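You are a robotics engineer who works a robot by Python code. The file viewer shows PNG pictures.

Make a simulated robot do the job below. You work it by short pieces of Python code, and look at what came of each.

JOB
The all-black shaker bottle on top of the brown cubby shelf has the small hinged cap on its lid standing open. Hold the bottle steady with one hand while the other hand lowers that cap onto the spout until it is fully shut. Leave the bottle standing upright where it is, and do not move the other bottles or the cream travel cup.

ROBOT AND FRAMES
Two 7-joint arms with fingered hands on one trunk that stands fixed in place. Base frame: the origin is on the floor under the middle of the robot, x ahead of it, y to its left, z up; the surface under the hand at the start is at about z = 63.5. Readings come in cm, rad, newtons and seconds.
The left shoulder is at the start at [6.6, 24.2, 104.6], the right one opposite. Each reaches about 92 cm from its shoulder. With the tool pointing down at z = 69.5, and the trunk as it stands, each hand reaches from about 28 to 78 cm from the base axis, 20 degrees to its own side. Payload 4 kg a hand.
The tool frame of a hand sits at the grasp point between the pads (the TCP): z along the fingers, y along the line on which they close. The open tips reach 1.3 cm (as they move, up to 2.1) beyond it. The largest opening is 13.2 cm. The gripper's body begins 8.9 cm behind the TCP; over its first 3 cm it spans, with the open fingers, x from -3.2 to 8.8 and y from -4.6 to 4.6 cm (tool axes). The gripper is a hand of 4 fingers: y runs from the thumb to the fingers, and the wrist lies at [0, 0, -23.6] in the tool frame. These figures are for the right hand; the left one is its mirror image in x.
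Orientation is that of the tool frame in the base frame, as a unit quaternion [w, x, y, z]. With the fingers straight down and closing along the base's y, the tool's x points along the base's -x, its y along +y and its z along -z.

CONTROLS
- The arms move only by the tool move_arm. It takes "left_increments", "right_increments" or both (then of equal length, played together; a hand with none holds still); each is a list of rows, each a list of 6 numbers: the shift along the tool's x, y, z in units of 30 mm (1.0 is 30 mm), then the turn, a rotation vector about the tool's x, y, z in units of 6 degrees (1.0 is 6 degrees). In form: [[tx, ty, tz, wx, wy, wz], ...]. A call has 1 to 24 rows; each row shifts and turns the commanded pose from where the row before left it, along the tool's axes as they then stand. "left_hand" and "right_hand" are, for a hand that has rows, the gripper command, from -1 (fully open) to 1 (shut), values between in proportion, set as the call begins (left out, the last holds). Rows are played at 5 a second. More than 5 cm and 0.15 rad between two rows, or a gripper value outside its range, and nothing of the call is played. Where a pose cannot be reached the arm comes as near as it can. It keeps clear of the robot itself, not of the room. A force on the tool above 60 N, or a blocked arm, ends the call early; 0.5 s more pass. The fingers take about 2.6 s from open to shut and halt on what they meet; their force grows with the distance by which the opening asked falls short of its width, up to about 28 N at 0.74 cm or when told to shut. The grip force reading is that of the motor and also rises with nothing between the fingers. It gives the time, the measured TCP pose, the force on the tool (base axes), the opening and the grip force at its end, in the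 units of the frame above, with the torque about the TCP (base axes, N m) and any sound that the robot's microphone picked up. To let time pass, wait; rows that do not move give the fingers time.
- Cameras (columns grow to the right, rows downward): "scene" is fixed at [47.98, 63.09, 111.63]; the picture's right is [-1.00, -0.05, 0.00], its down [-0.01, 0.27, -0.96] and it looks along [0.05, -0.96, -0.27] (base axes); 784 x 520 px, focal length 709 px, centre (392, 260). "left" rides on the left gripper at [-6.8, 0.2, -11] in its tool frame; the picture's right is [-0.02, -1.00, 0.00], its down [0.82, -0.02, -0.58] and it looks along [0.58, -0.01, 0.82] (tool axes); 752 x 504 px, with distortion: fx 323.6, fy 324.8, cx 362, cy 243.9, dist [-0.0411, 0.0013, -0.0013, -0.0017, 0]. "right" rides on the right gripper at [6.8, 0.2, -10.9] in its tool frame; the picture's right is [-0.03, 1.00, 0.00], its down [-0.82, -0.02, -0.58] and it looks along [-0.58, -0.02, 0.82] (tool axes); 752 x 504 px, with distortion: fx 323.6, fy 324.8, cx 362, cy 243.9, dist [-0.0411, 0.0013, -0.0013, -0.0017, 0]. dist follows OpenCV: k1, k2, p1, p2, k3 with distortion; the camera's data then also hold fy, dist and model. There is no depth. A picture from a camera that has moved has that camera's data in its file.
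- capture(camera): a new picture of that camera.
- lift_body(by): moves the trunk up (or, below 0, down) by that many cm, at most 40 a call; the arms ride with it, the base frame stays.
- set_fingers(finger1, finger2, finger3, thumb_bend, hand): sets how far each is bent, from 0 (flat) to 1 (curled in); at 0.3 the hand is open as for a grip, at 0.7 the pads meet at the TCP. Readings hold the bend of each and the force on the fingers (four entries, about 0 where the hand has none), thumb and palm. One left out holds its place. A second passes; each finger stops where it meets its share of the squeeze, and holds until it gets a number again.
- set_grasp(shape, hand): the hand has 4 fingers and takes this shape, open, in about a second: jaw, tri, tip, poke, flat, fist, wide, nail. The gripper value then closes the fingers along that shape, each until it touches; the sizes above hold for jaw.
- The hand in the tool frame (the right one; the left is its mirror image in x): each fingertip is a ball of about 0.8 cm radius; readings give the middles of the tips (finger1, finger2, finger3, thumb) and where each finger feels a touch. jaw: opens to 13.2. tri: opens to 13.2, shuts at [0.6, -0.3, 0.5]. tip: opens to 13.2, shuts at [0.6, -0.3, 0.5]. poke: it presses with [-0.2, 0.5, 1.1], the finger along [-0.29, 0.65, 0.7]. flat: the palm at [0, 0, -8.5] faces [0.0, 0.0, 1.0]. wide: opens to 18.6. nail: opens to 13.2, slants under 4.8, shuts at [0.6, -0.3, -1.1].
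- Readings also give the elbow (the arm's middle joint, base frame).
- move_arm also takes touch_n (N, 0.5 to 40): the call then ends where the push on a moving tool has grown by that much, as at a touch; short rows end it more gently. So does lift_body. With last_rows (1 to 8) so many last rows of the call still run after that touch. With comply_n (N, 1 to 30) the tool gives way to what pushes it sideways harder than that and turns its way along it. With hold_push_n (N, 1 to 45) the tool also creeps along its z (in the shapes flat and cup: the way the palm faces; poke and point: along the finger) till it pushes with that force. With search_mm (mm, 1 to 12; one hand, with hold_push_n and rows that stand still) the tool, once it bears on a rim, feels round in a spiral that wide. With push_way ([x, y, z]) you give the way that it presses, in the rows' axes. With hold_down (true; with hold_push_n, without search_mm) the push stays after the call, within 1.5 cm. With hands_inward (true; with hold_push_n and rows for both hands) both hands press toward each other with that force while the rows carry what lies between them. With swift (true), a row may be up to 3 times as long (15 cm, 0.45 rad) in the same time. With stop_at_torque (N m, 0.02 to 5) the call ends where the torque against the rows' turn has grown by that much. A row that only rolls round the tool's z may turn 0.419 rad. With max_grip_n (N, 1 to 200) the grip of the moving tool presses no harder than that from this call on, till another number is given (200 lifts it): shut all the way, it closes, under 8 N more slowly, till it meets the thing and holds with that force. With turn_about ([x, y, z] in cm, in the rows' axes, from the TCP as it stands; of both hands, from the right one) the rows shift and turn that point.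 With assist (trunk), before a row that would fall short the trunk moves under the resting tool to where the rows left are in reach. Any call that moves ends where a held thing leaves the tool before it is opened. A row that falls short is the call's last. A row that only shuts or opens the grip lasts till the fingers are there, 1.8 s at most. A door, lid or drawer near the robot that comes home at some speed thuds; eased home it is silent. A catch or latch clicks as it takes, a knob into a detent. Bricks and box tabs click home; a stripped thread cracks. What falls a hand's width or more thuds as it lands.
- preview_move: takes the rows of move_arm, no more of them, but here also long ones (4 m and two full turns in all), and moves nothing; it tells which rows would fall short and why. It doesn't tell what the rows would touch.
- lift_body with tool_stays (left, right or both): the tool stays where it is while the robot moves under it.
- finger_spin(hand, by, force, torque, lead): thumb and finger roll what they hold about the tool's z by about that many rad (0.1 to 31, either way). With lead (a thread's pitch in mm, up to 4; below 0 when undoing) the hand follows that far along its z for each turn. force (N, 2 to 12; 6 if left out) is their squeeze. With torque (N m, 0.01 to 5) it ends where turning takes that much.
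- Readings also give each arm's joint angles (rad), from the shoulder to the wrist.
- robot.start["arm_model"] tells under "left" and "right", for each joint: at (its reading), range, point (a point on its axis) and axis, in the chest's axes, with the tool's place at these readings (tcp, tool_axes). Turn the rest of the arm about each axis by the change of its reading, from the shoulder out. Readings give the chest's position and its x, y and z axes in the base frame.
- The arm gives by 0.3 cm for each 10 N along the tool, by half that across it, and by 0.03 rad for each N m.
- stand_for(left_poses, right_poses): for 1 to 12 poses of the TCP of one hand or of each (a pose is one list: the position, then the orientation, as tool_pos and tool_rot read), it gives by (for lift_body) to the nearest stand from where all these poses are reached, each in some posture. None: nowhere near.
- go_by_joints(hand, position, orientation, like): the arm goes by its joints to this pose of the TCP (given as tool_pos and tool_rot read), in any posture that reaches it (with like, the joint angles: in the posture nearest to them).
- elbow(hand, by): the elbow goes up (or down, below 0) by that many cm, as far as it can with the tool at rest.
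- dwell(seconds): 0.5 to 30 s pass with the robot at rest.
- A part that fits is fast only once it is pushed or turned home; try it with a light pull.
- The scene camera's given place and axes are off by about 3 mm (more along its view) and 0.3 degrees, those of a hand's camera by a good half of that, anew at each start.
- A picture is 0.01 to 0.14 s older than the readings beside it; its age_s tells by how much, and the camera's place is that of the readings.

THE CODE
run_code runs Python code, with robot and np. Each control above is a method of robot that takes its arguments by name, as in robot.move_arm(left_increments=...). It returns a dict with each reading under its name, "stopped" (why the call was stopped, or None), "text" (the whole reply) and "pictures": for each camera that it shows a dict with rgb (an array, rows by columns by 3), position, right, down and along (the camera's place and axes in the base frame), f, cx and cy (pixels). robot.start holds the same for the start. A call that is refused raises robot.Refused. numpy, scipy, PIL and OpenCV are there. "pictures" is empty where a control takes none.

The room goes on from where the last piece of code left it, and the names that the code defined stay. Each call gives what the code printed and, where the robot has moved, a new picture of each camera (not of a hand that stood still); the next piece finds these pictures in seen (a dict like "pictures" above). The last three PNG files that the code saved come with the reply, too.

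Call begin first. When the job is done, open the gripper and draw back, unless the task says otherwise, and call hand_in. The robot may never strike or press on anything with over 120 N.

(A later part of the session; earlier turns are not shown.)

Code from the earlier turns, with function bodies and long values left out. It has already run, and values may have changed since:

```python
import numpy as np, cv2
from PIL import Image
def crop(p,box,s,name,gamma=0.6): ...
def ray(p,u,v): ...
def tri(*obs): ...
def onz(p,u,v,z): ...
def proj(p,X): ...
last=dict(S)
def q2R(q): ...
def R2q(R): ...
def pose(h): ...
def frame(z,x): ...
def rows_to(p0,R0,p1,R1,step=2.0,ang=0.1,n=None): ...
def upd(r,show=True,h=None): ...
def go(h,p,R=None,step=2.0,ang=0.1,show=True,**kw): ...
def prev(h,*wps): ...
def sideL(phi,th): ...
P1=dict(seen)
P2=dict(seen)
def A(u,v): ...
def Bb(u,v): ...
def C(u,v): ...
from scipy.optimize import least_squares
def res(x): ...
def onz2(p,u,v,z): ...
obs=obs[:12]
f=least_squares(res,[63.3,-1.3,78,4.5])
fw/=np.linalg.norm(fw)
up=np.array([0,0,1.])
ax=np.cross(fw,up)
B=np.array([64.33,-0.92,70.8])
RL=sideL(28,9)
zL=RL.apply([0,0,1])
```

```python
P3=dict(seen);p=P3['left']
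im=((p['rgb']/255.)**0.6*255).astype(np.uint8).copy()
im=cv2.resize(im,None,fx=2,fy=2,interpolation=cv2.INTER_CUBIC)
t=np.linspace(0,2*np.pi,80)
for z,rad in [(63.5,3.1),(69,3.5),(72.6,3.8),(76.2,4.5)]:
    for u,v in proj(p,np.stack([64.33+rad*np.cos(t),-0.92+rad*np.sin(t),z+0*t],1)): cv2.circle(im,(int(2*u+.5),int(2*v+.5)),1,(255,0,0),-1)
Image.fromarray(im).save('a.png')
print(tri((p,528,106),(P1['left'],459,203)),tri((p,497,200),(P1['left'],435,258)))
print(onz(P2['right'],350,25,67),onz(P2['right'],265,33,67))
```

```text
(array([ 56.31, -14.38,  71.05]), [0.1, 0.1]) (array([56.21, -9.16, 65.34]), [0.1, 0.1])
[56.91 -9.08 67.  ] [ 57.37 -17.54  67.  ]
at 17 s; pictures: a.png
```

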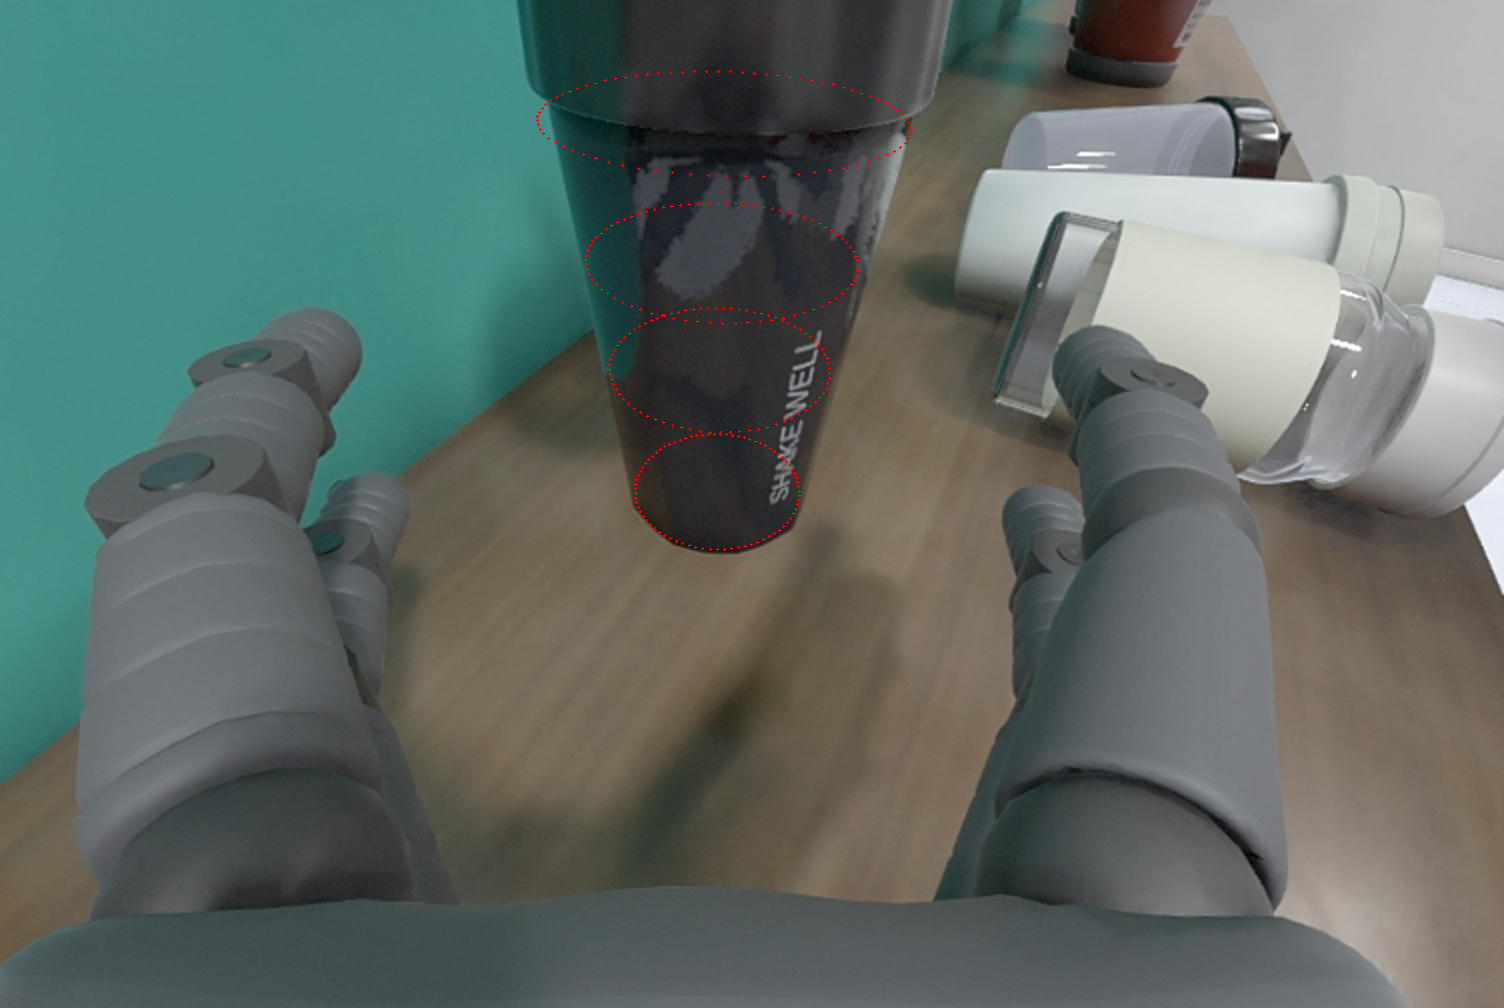

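```python
prev('left',(B,RL))
r=go('left',B,RL,step=0.8,left_hand=-0.75,touch_n=3)
```

```text
every row is in reach
left fingertips at the last pose, as now bent (base frame): [[71.3, 1.9, 72.5], [71.0, 2.4, 69.0], [57.9, -4.5, 69.0], [58.2, -5.1, 72.5]]
left {'tool_pos': [64.28, -0.66, 70.9], 'tool_rot': [0.557, 0.392, 0.652, -0.334], 'force': [0.2, 0.4, 0.5], 'moment': [-0.01, 0.0, 0.01], 'opening': 11.47, 'grip_force': 0.0, 'shape': 'jaw', 'bend': [0.35, 0.35, 0.35, 0.35], 'finger forces': [0.0, 0.0, 0.1, 0.1, 0.0, 0.1], 'fingertips': [[-1.77, 6.58, 0.51], [1.76, 6.55, 0.48], [1.72, -6.54, 0.51], [-1.83, -6.63, 0.49]], 'joint angles': [0.731, 0.442, -0.808, 1.421, -1.197, 0.48, -2.875], 'elbow': [25.5, 37.65, 77.63]}
t 20.2 stopped None {}
at 20 s; pictures: scene, left
```

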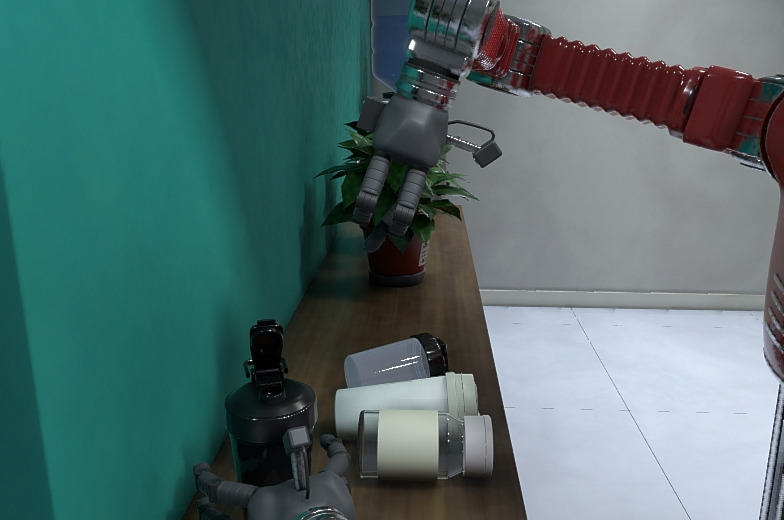

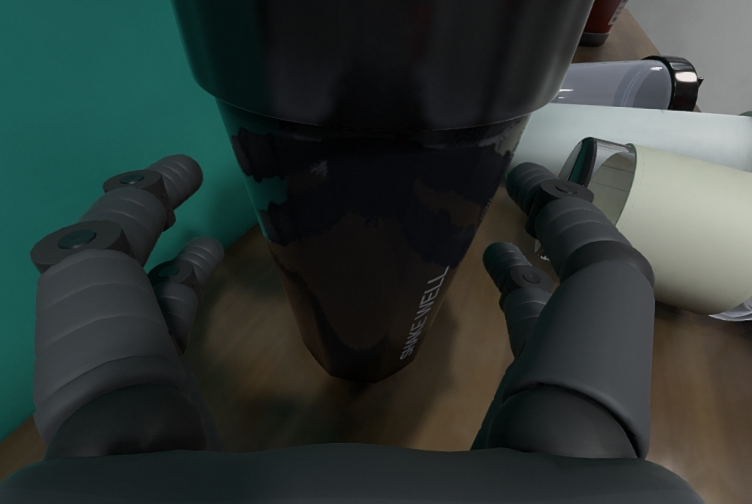

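```python
P4=dict(seen);p=P4['left']
def overlay(p,pts,name,s=2,box=None,g=0.55):
    im=((p['rgb']/255.)**g*255).astype(np.uint8).copy()
    im=cv2.resize(im,None,fx=s,fy=s,interpolation=cv2.INTER_CUBIC)
    for u,v in proj(p,pts): cv2.circle(im,(int(s*(u+.5)),int(s*(v+.5))),1,(255,0,0),-1)
    if box: im=im[box[1]*s:box[3]*s,box[0]*s:box[2]*s]
    Image.fromarray(im).save(name)
pts=[]
for z,rad in [(63.5,3.1),(69,3.55),(72.6,3.9),(76.6,4.5)]: pts+=list(np.stack([64.33+rad*np.cos(t),-0.92+rad*np.sin(t),z+0*t],1))
p0,R0=pose('left')
def ball(p,c,rad=0.8):
    d=c-p['position'];d/=np.linalg.norm(d);a=np.cross(d,p['down']);a/=np.linalg.norm(a);b=np.cross(d,a)
    return [c+rad*(a*np.cos(x)+b*np.sin(x)) for x in np.linspace(0,6.28,30)]
for ft in last['left_fingertips']: pts+=ball(p,p0+R0.apply(ft))
overlay(p,pts,'a.png')
```

```text
at 20 s; pictures: a.png
```

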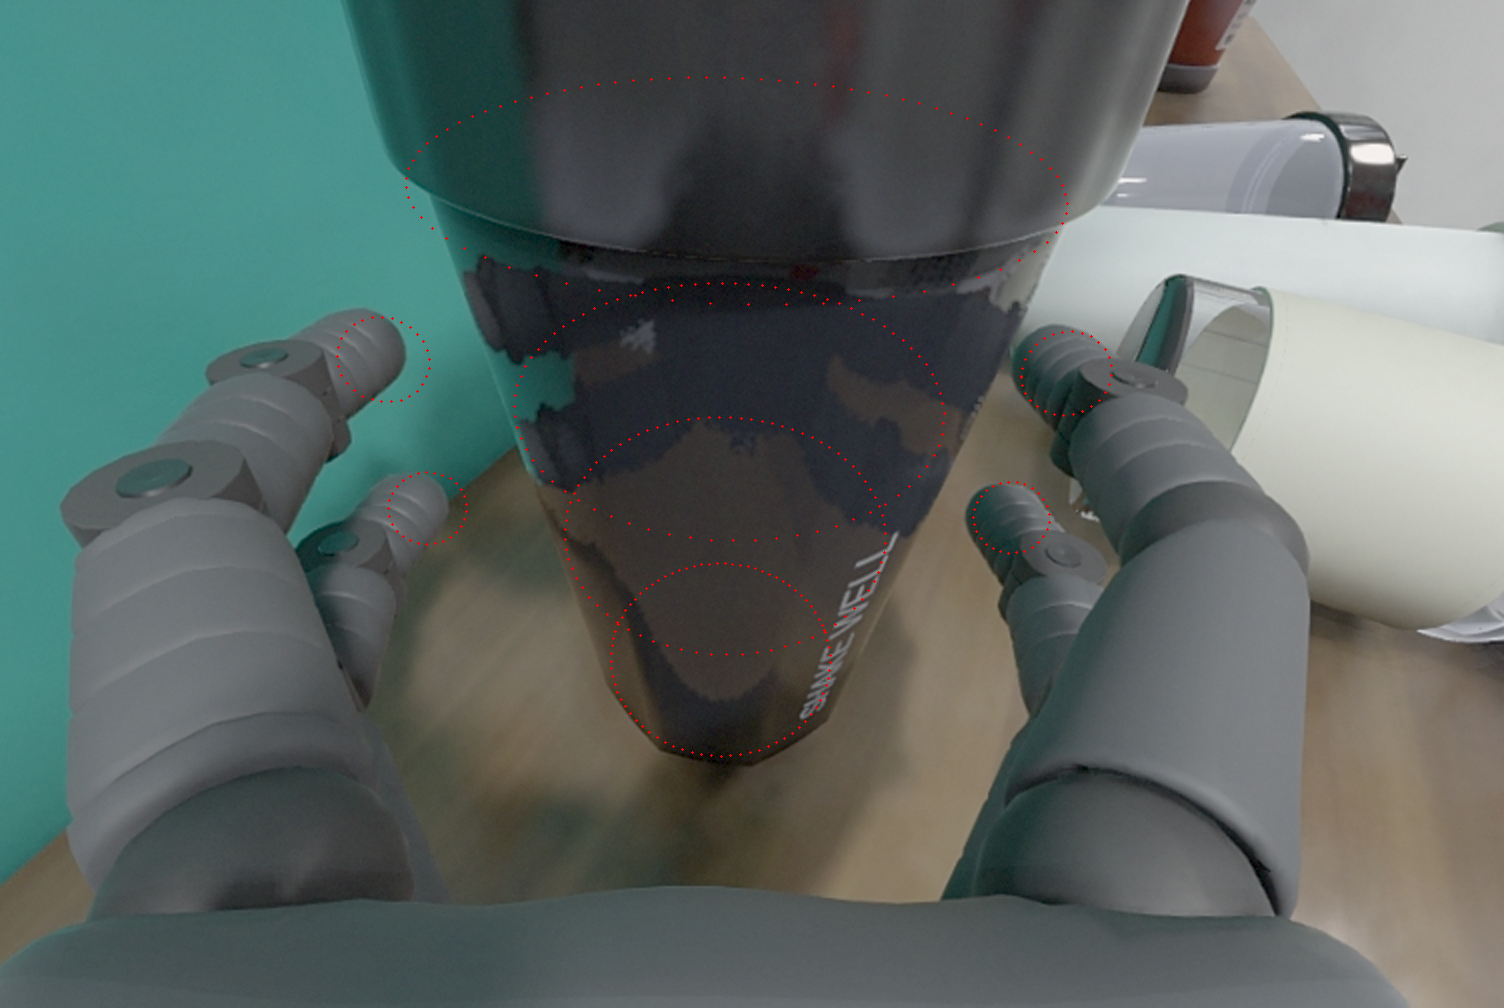

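```python
r=upd(robot.move_arm(left_increments=[[0,-0.45/3,0.3/3,0,0,0],[0]*6],left_hand=-0.45),h='left')
r=upd(robot.move_arm(left_increments=[[0]*6]*10,left_hand=1,max_grip_n=6),h='left')
print(r['text'])
```

```text
left {'tool_pos': [64.13, -1.14, 70.85], 'tool_rot': [0.557, 0.392, 0.651, -0.334], 'force': [-0.2, 0.0, 0.3], 'moment': [0.0, 0.0, 0.0], 'opening': 10.05, 'grip_force': 1.8, 'shape': 'jaw', 'bend': [0.41, 0.41, 0.4, 0.38], 'finger forces': [0.0, 0.0, 0.1, 0.1, 0.1, 0.1], 'fingertips': [[-1.84, 5.61, 0.51], [1.85, 5.58, 0.51], [1.78, -5.67, 0.46], [-1.75, -5.9, 0.53]], 'joint angles': [0.73, 0.438, -0.817, 1.428, -1.206, 0.468, -2.866], 'elbow': [25.58, 37.05, 77.58]}
t 21.1 stopped None {}
left {'tool_pos': [64.11, -1.13, 70.88], 'tool_rot': [0.557, 0.393, 0.651, -0.335], 'force': [-0.6, 0.5, 0.5], 'mean force': [-0.13, -0.07, -0.01], 'moment': [0.03, -0.01, -0.03], 'opening': 7.13, 'grip_force': 6.5, 'shape': 'jaw', 'bend': [0.5, 0.5, 0.48, 0.48], 'finger forces': [4.9, 5.5, 5.2, 0.0, 5.5, 0.0], 'fingertips': [[-1.84, 4.13, 0.55], [1.84, 3.97, 0.54], [1.82, -4.4, 0.53], [-1.76, -4.65, 0.5]], 'touch': [[-1.87, 3.6, 0.25], [1.86, 3.5, 0.51], [1.83, -3.8, 0.52], [-1.9, -4.07, 0.02]], 'joint angles': [0.731, 0.44, -0.819, 1.429, -1.21, 0.466, -2.862], 'elbow': [25.59, 37.36, 77.63]}
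t 24.2 stopped None {}
t: 24.2
left_tool_pos: [64.11, -1.13, 70.88]
left_tool_rot: [0.557, 0.393, 0.651, -0.335]
left_force: [-0.6, 0.5, 0.5]
left_mean force: [-0.13, -0.07, -0.01]
left_moment: [0.03, -0.01, -0.03]
left_opening: 7.13
left_grip_force: 6.5
left_shape: jaw
left_bend: [0.5, 0.5, 0.48, 0.48]
left_finger forces: [4.9, 5.5, 5.2, 0.0, 5.5, 0.0]
left_fingertips: [[-1.84, 4.13, 0.55], [1.84, 3.97, 0.54], [1.82, -4.4, 0.53], [-1.76, -4.65, 0.5]]
left_touch: [[-1.87, 3.6, 0.25], [1.86, 3.5, 0.51], [1.83, -3.8, 0.52], [-1.9, -4.07, 0.02]]
left_joint angles: [0.731, 0.44, -0.819, 1.429, -1.21, 0.466, -2.862]
left_elbow: [25.59, 37.36, 77.63]
right_tool_pos: [53.97, -7.93, 94.09]
right_tool_rot: [0.168, -0.001, 0.986, -0.001]
right_force: [0.3, -0.2, 0.7]
right_mean force: [0.09, -0.12, 0.02]
right_moment: [0.0, 0.01, 0.01]
right_opening: 0.02
right_grip_force: 0.0
right_shape: poke
right_bend: [0.81, 0.81, 0.81, 0.31]
right_finger forces: [0.0, 0.0, 0.0, 0.0, 0.0, 0.0]
right_fingertips: [[1.73, 1.08, -3.24], [-1.8, 1.07, -3.28], [-1.79, -1.09, -3.28], [0.04, -0.03, 0.55]]
right_joint angles: [2.002, 0.524, -1.52, 1.908, 1.503, -1.606, -0.192]
right_elbow: [37.83, -39.26, 113.02]
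left joints allow a turn about the tool's z of: [0.175, -6.283]
trunk travel left (down, up): [-27.5, 48.0]
chest position: [4.74, -0.04, 104.91]
chest axes: [[0.9837, 0.0, -0.1798], [0.0, 1.0, 0.0], [0.1798, 0.0, 0.9837]]
at 24 s; pictures: scene, left
```

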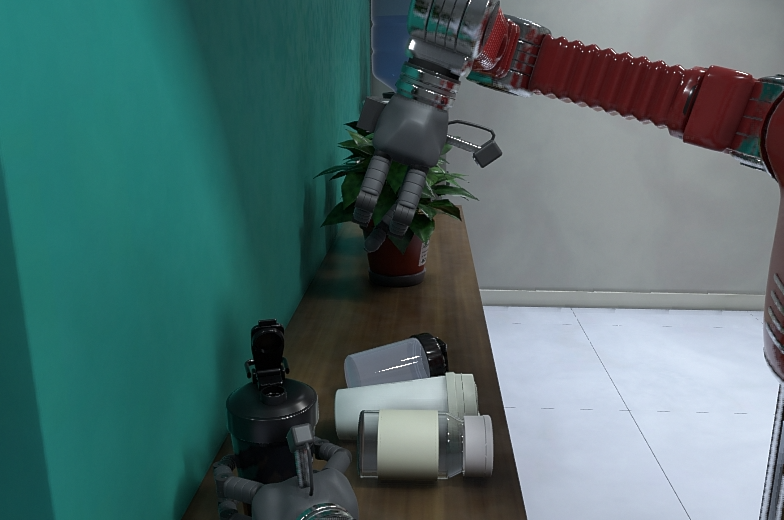

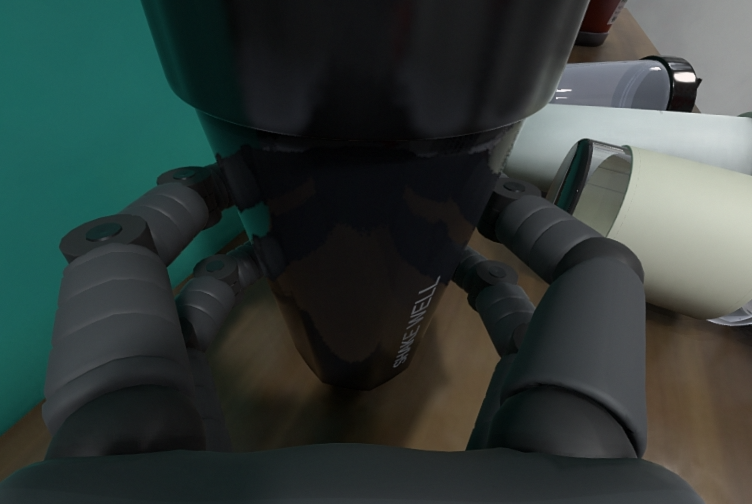

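```python
r=upd(robot.move_arm(left_increments=[[0]*6]*4,left_hand=1,max_grip_n=14),h='left')
H=np.array([64.75,-2.85,81.15])
yaw=np.radians(32)
RP=frame([0,0,-1],[-np.cos(yaw),-np.sin(yaw),0])
TIP=np.array([0.04,-0.03,0.55])
def cpt(th,r=4.4,n=1.3):
    th=np.radians(th);return H+r*(np.cos(th)*fw+np.sin(th)*up)+n*(-np.sin(th)*fw+np.cos(th)*up)
def tcp(c,R=None): return c-(R or RP).apply(TIP)
a=tcp(cpt(100))
print(a)
prev('right',(a+[0,0,9]-fw*2,RP),(a,RP),(tcp(cpt(0)),RP))
r=go('right',a+[0,0,8]-fw*2,RP,step=1.5,show=False)
r=go('right',a+[0,0,1.0]-fw*1,RP,step=1.0,touch_n=3)
```

```text
left {'tool_pos': [64.12, -1.14, 70.87], 'tool_rot': [0.557, 0.392, 0.651, -0.335], 'force': [0.5, -1.2, -0.2], 'mean force': [-0.15, -0.53, -0.1], 'moment': [0.03, 0.02, 0.0], 'opening': 6.99, 'grip_force': 14.0, 'shape': 'jaw', 'bend': [0.5, 0.51, 0.49, 0.48], 'finger forces': [11.8, 12.2, 11.9, 0.0, 12.4, 0.0], 'fingertips': [[-1.78, 4.1, 0.53], [1.84, 3.97, 0.54], [1.78, -4.33, 0.53], [-1.87, -4.51, 0.5]], 'touch': [[-1.95, 3.56, 0.25], [1.78, 3.54, 0.49], [1.79, -3.82, 0.49], [-1.85, -4.11, 0.17]], 'joint angles': [0.731, 0.44, -0.819, 1.429, -1.208, 0.466, -2.864], 'elbow': [25.97, 37.05, 77.52]}
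t 25.1 stopped None {}
[65.46336524 -4.72577484 85.80741148]
every row is in reach
right fingertips at the last pose, as now bent (base frame): [[61.1, 1.3, 86.4], [64.1, 3.2, 86.4], [65.3, 1.3, 86.5], [63.2, 1.3, 82.6]]
right {'tool_pos': [65.84, -5.83, 86.89], 'tool_rot': [0.002, -0.275, 0.961, 0.0], 'force': [-0.3, -0.4, 0.0], 'moment': [0.02, -0.06, -0.02], 'opening': 0.02, 'grip_force': 0.0, 'shape': 'poke', 'bend': [0.81, 0.81, 0.81, 0.31], 'finger forces': [0.0, 0.0, 0.0, 0.1, 0.0, 0.0], 'fingertips': [[1.73, 1.08, -3.24], [-1.8, 1.07, -3.28], [-1.79, -1.09, -3.28], [0.04, -0.03, 0.55]], 'joint angles': [1.852, 0.194, -1.557, 1.037, 1.634, -1.644, -1.281], 'elbow': [41.92, -27.78, 108.11]}
t 30.8 stopped None {}
at 31 s; pictures: scene, right
```

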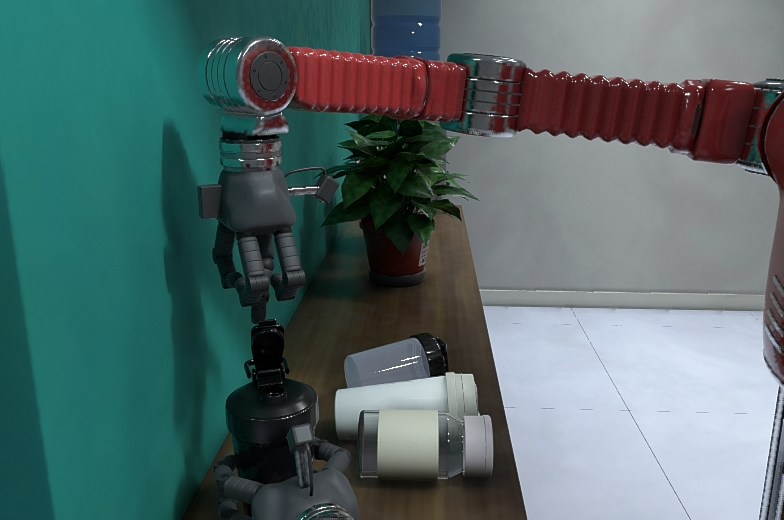

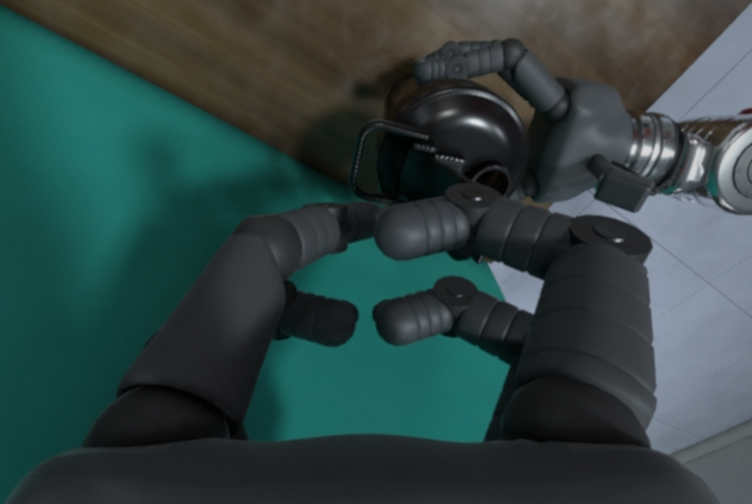

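```python
def path(h,pts,R,**kw):
    p0,R0=pose(h);rows=[]
    for p in pts:
        rows+=rows_to(p0,R0,p,R,n=1);p0,R0=np.array(p),R
    r=robot.move_arm(**{h+'_increments':rows},**kw);return upd(r)
r=path('right',[tcp(cpt(105,4.8))]+[tcp(cpt(th,4.5)) for th in range(98,38,-4)],RP,touch_n=6)
def snap():
    s=robot.capture(camera='scene')['pictures']['scene'];rr=robot.capture(camera='right')['pictures']['right']
    crop(s,(205,280,335,460),6,'a.png',0.5);crop(rr,(280,60,540,280),4,'b.png',0.5);return s,rr
s,rr=snap()
```

```text
left {'tool_pos': [64.11, -1.14, 70.87], 'tool_rot': [0.557, 0.392, 0.652, -0.334], 'force': [-0.4, -0.4, 0.7], 'moment': [0.04, 0.0, -0.01], 'opening': 6.99, 'grip_force': 14.3, 'shape': 'jaw', 'bend': [0.5, 0.51, 0.49, 0.48], 'finger forces': [11.6, 12.4, 12.2, 0.0, 12.4, 0.0], 'fingertips': [[-1.78, 4.1, 0.53], [1.84, 3.97, 0.54], [1.78, -4.33, 0.53], [-1.87, -4.51, 0.5]], 'touch': [[-1.87, 3.66, 0.35], [1.86, 3.43, 0.47], [1.81, -3.81, 0.47], [-1.9, -4.13, 0.04]], 'joint angles': [0.742, 0.449, -0.836, 1.435, -1.192, 0.454, -2.866], 'elbow': [25.98, 37.39, 77.78]}
right {'tool_pos': [64.02, -0.41, 85.61], 'tool_rot': [0.0, -0.275, 0.961, -0.004], 'force': [0.3, 0.1, 0.1], 'moment': [-0.01, -0.01, 0.01], 'opening': 0.02, 'grip_force': 0.2, 'shape': 'poke', 'bend': [0.81, 0.81, 0.81, 0.31], 'finger forces': [0.0, 0.0, 0.0, 0.1, 0.1, 0.0], 'fingertips': [[1.73, 1.08, -3.24], [-1.8, 1.07, -3.28], [-1.79, -1.09, -3.28], [0.04, -0.03, 0.55]], 'joint angles': [1.84, 0.098, -1.571, 1.033, 1.632, -1.627, -1.19], 'elbow': [41.94, -24.43, 107.77]}
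t 34.7 stopped None {}
at 35 s; pictures: scene, right, a.png, b.png
```

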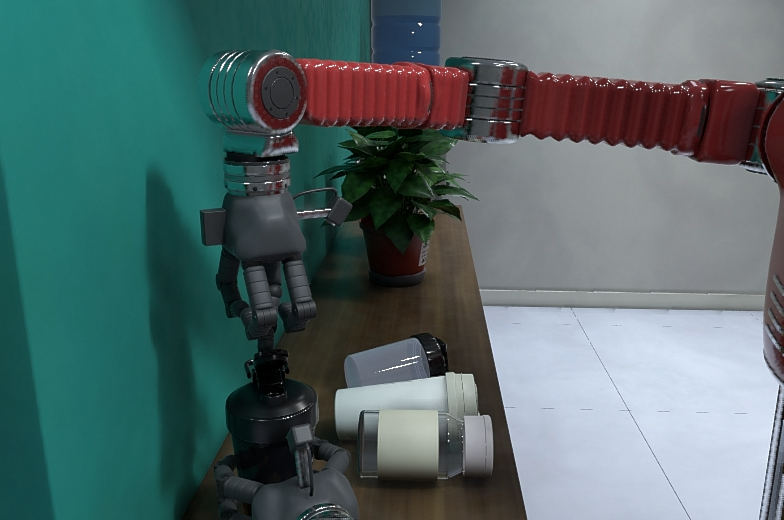

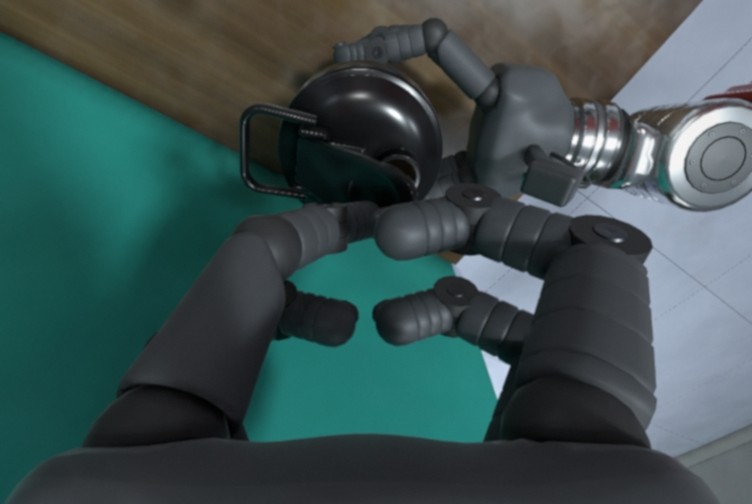

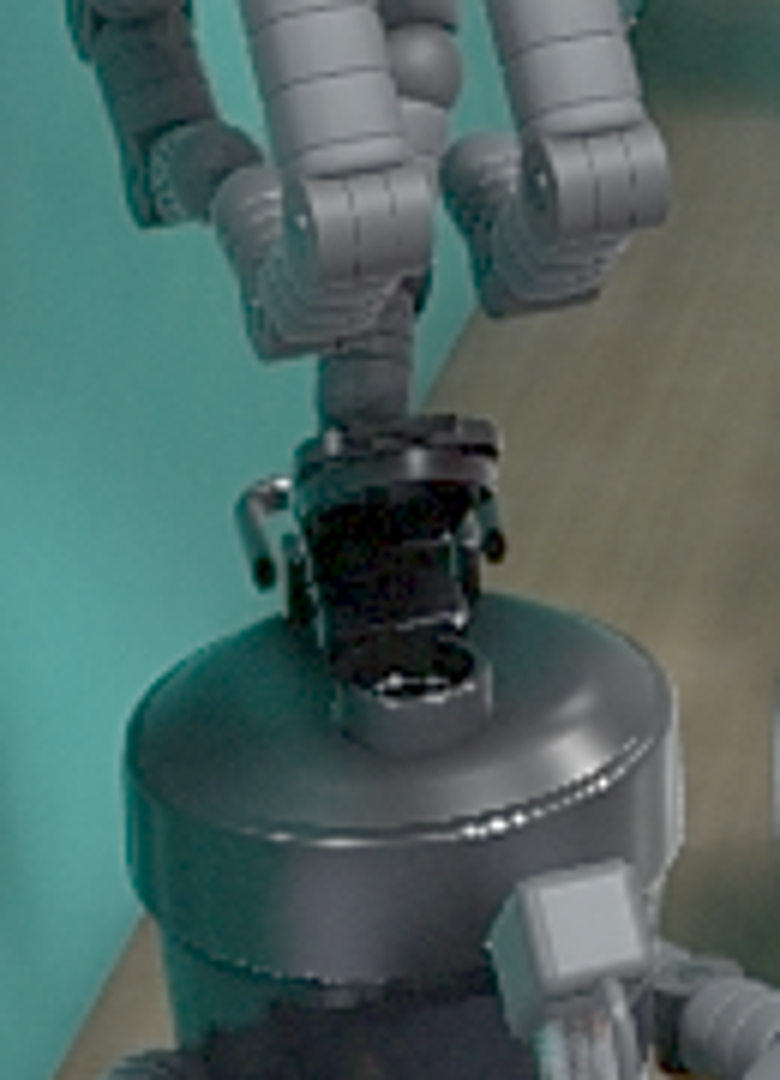

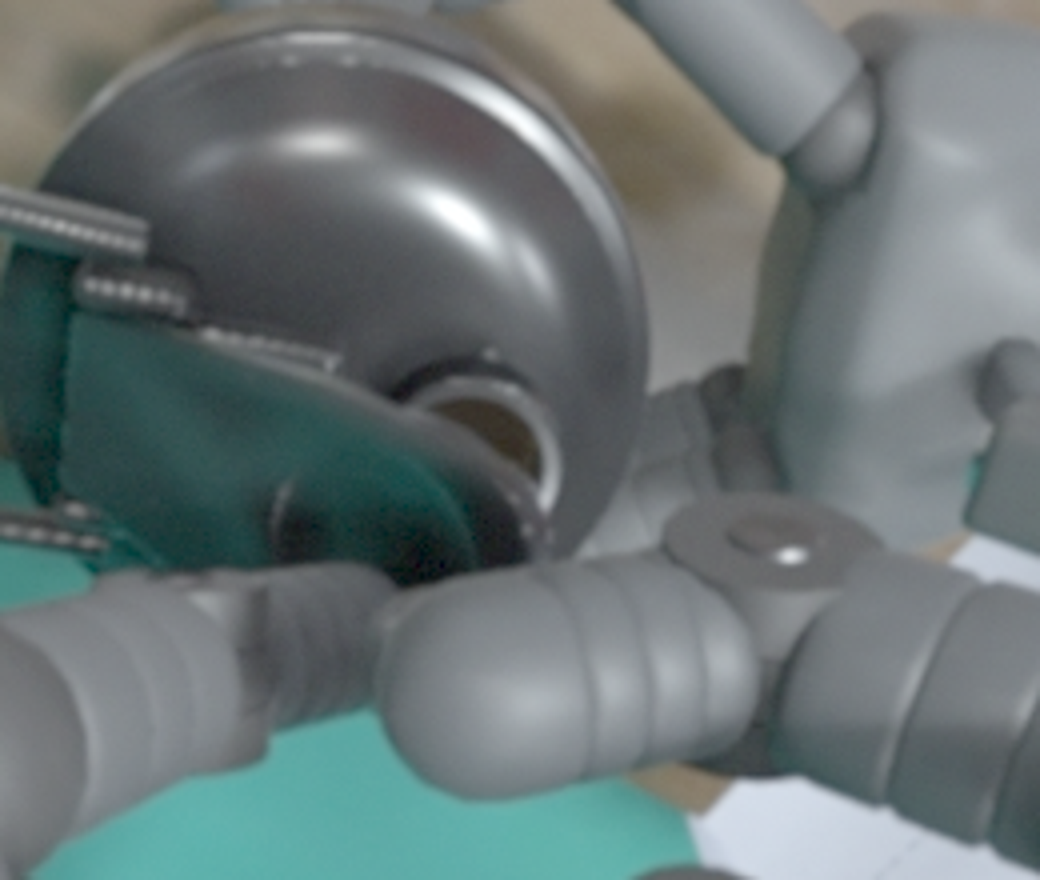

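```python
H=H-ax*0.15
r=path('right',[tcp(cpt(th,4.4)) for th in range(38,-7,-2)],RP,touch_n=4)
print(r['text'][-600:])
s,rr=snap()
```

```text
left {'tool_pos': [64.1, -1.15, 70.86], 'tool_rot': [0.557, 0.393, 0.652, -0.334], 'force': [0.0, -1.2, -0.1], 'moment': [0.01, -0.02, -0.01], 'opening': 6.98, 'grip_force': 14.3, 'shape': 'jaw', 'bend': [0.5, 0.51, 0.49, 0.48], 'finger forces': [11.7, 12.4, 12.1, 0.0, 12.5, 0.1], 'fingertips': [[-1.78, 4.1, 0.53], [1.84, 3.97, 0.54], [1.78, -4.33, 0.53], [-1.87, -4.51, 0.5]], 'touch': [[-1.88, 3.6, 0.32], [1.86, 3.52, 0.42], [1.79, -3.7, 0.53], [-1.88, -4.11, -0.01]], 'joint angles': [0.742, 0.449, -0.836, 1.435, -1.192, 0.454, -2.866], 'elbow': [25.98, 37.39, 77.78]}
right {'tool_pos': [63.17, 1.44, 83.12], 'tool_rot': [0.001, -0.275, 0.961, 0.0], 'force': [0.5, -0.3, 2.1], 'moment': [0.0, 0.03, 0.03], 'opening': 0.02, 'grip_force': 0.2, 'shape': 'poke', 'bend': [0.81, 0.81, 0.81, 0.31], 'finger forces': [0.1, 0.0, 0.1, 0.0, 1.6, 0.0], 'fingertips': [[1.73, 1.08, -3.24], [-1.8, 1.07, -3.28], [-1.79, -1.09, -3.28], [0.04, -0.03, 0.55]], 'touch': [None, None, None, [0.21, 0.09, 1.58]], 'joint angles': [1.798, 0.077, -1.573, 1.051, 1.606, -1.592, -1.154], 'elbow': [42.12, -23.86, 106.01]}
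t 39.8 stopped stopped in row 23 (right hand): the force on the tool changed by as much as was asked; the commanded pose now lies on the row's line, as far along as the tool got {'heard': 'click'}
28], [-1.79, -1.09, -3.28], [0.04, -0.03, 0.55]]
right_touch: [-, -, -, [0.21, 0.09, 1.58]]
right_joint angles: [1.798, 0.077, -1.573, 1.051, 1.606, -1.592, -1.154]
right_elbow: [42.12, -23.86, 106.01]
right joints allow a turn about the tool's z of: [4.189, -1.745]
trunk travel left (down, up): [-27.4, 48.1]
chest position: [4.83, -0.0, 104.63]
chest axes: [[0.9835, 0.0, -0.1811], [0.0, 1.0, 0.0], [0.1811, 0.0, 0.9835]]
heard: click
stopped in row 23 (right hand): the force on the tool changed by as much as was asked; the commanded pose now lies on the row's line, as far along as the tool got
at 40 s; pictures: scene, right, a.png, b.png
```

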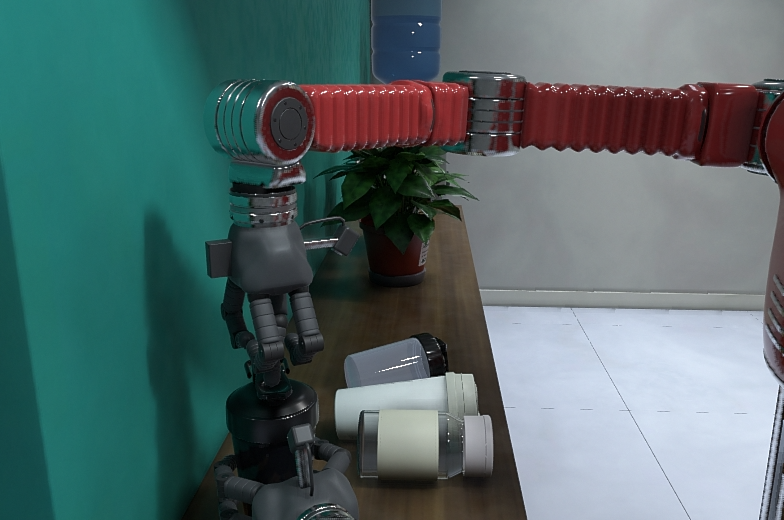

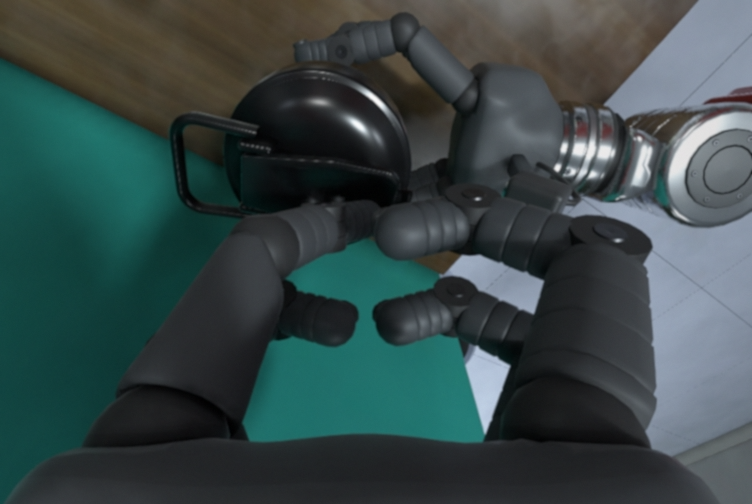

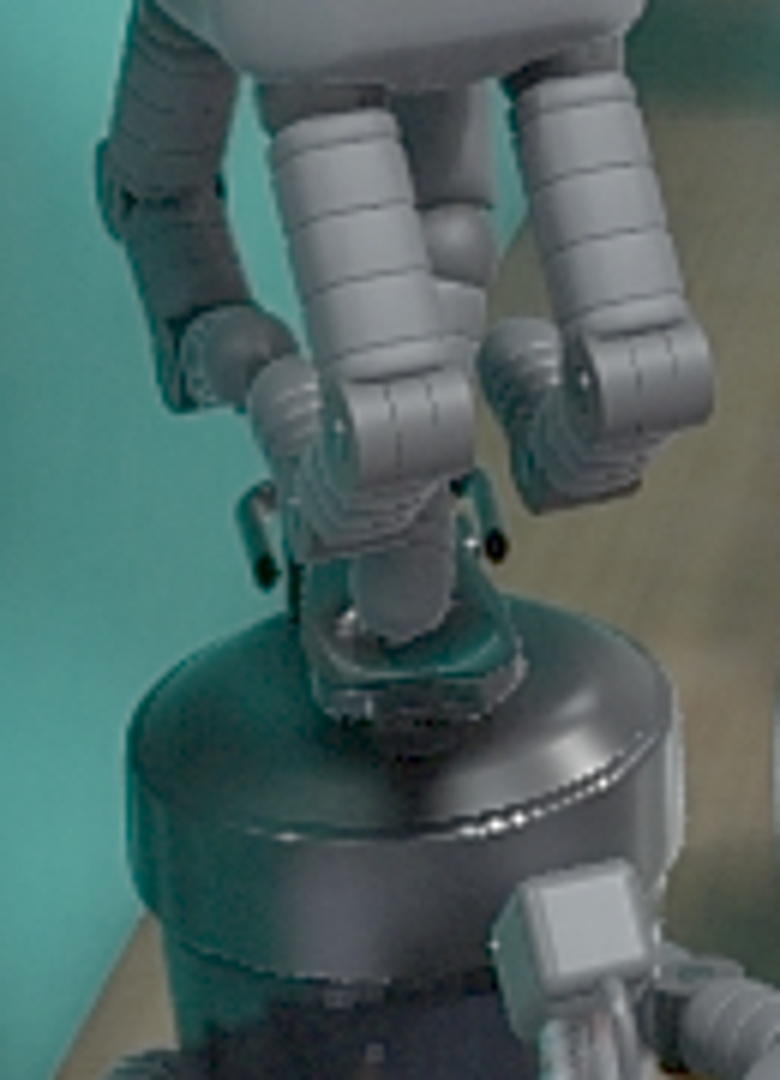

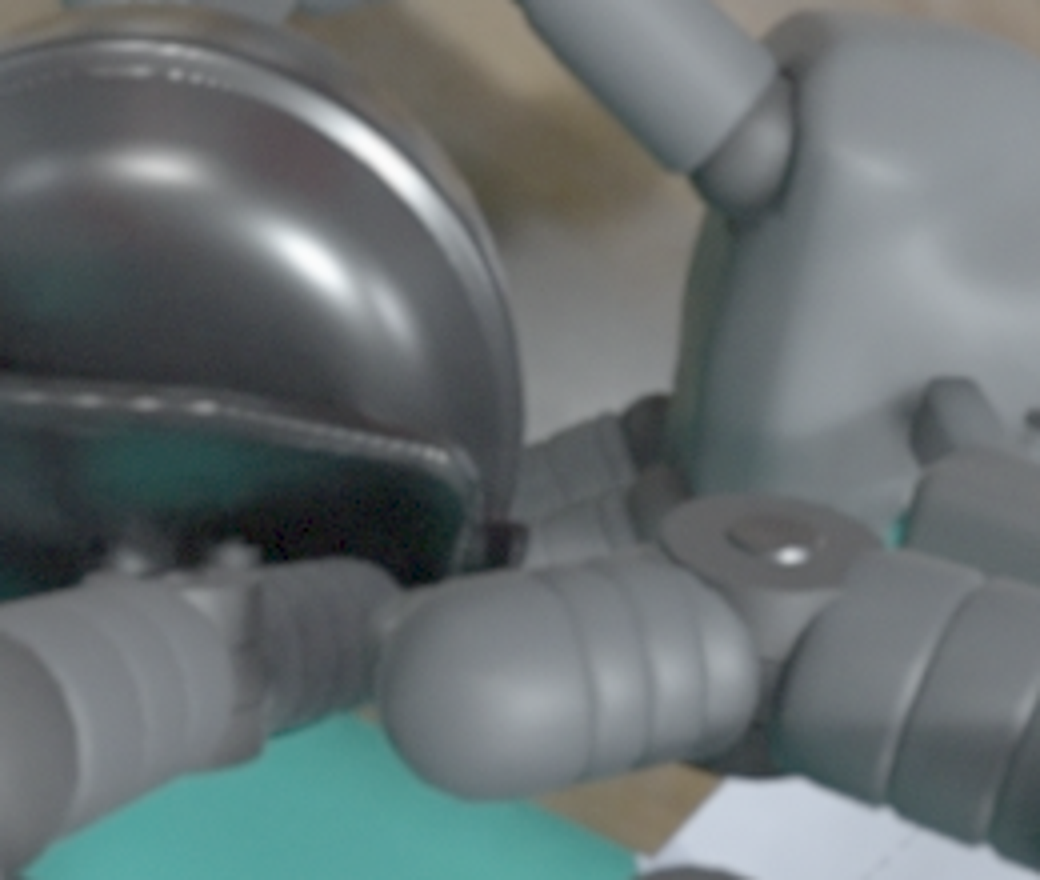

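```python
for i in range(10):
    r=upd(robot.move_arm(right_increments=[[0,0,0.1/3,0,0,0],[0]*6,[0]*6]),False)
    print(r['right_tool_pos'],r.get('right_mean force'),r['right_fingertips'][3],r['right_finger forces'],r.get('left_mean force'),r.get('heard'),r['stopped'])
    if r['right_force'][2]>12 or r['stopped']:break
s,rr=snap()
```

```text
[63.16, 1.43, 83.13] [0.38, 0.01, 3.69] [-0.05, 0.09, 0.51] [0.0, 0.1, 0.1, 0.0, 4.0, 0.1] [-0.23, 0.06, -0.29] None None
[63.24, 1.24, 83.1] [-0.24, 0.28, 4.63] [-0.05, 0.09, 0.51] [0.0, 0.0, 0.1, 0.0, 5.0, 0.1] [0.37, 0.06, -0.18] None None
[63.24, 1.25, 83.13] [0.3, 0.7, 5.2] [0.01, 0.02, 0.5] [0.0, 0.0, 0.0, 0.0, 5.0, 0.0] [0.04, -0.5, 0.56] None None
[63.23, 1.27, 83.14] [0.59, 0.76, 7.63] [0.01, 0.09, 0.53] [0.1, 0.0, 0.0, 0.0, 8.0, 0.0] [-0.4, -0.77, 0.16] None None
[63.24, 1.28, 83.15] [0.51, 1.09, 8.91] [0.01, 0.09, 0.53] [0.0, 0.0, 0.0, 0.1, 9.6, 0.0] [-0.37, -0.74, -0.06] None None
[63.21, 1.24, 83.14] [-0.55, 0.24, 10.83] [0.01, 0.09, 0.53] [0.1, 0.0, 0.0, 0.0, 10.7, 0.1] [-0.12, -0.95, 0.25] None None
[63.28, 1.23, 83.08] [0.19, 0.2, 12.1] [0.01, 0.09, 0.53] [0.0, 0.0, 0.0, 0.0, 12.8, 0.1] [0.13, -0.41, -0.01] None None
at 45 s; pictures: scene, a.png, b.png
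```

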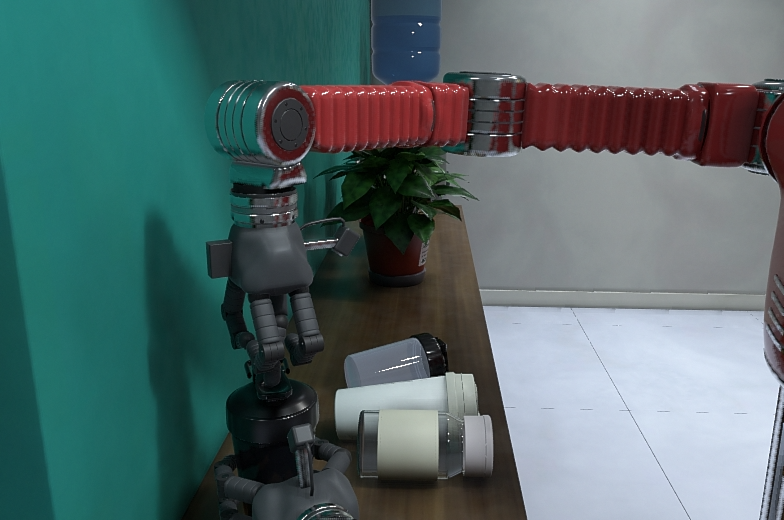

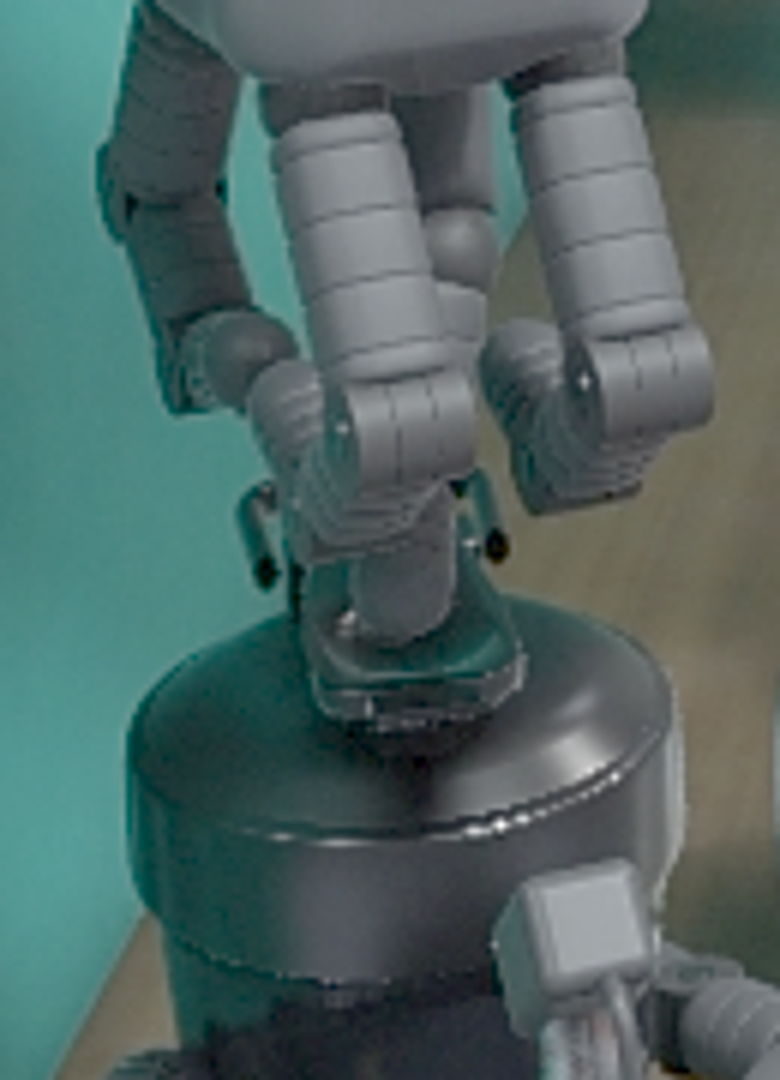

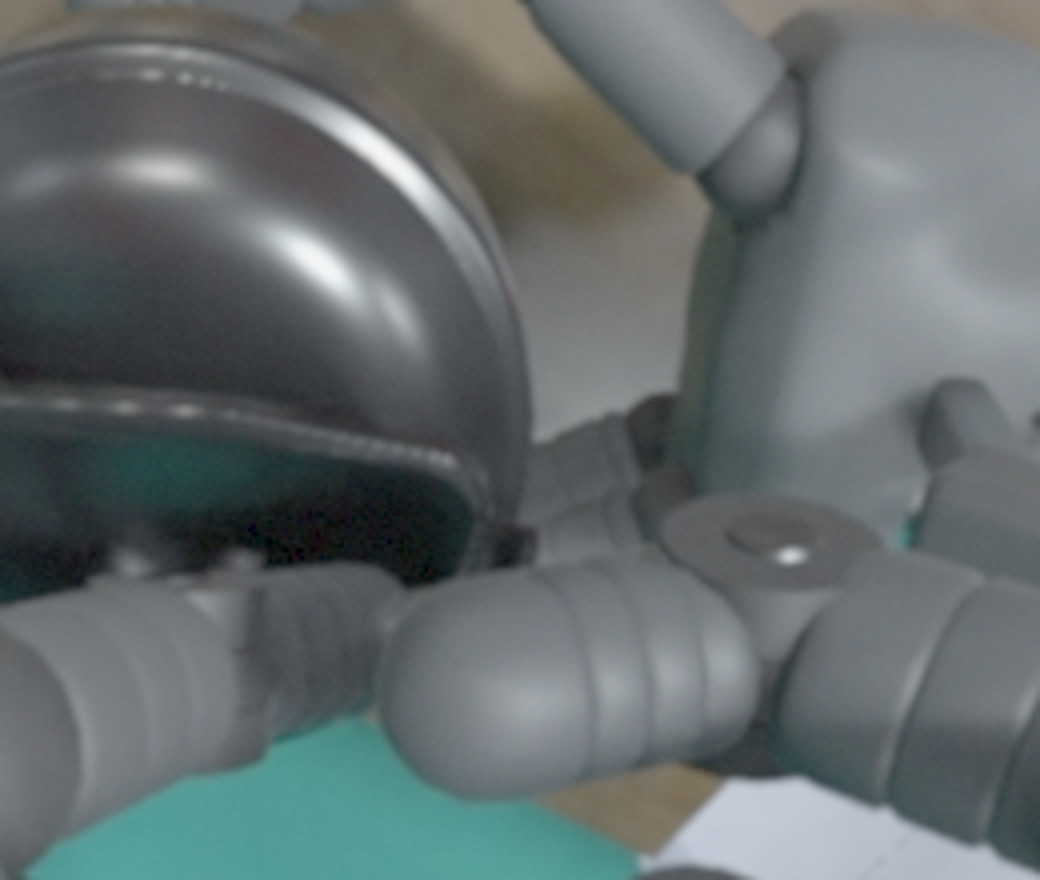

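```python
p0,R0=pose('right')
r=go('right',p0+[0,0,3],step=0.6,show=False)
RV=frame([0.25,0.09,-1],[-np.cos(np.radians(20)),-np.sin(np.radians(20)),0])
r=go('right',[58,-3,90],RV,step=1.0)
r=upd(robot.dwell(seconds=2),False)
s,rr=snap()
crop(s,(215,340,335,450),8,'a.png',0.5)
```

```text
right {'tool_pos': [57.97, -3.07, 89.9], 'tool_rot': [0.129, -0.174, 0.976, 0.023], 'force': [0.3, 0.6, 0.6], 'moment': [0.0, -0.01, 0.0], 'opening': 0.02, 'grip_force': 0.0, 'shape': 'poke', 'bend': [0.81, 0.81, 0.81, 0.31], 'finger forces': [0.1, 0.0, 0.0, 0.1, 0.1, 0.0], 'fingertips': [[1.73, 1.08, -3.24], [-1.8, 1.07, -3.28], [-1.79, -1.09, -3.28], [0.02, 0.0, 0.55]], 'joint angles': [1.888, 0.407, -1.511, 1.681, 1.499, -1.511, -0.646], 'elbow': [39.81, -35.15, 109.61]}
t 49.4 stopped None {}
at 51 s; pictures: scene, right, b.png, a.png
```

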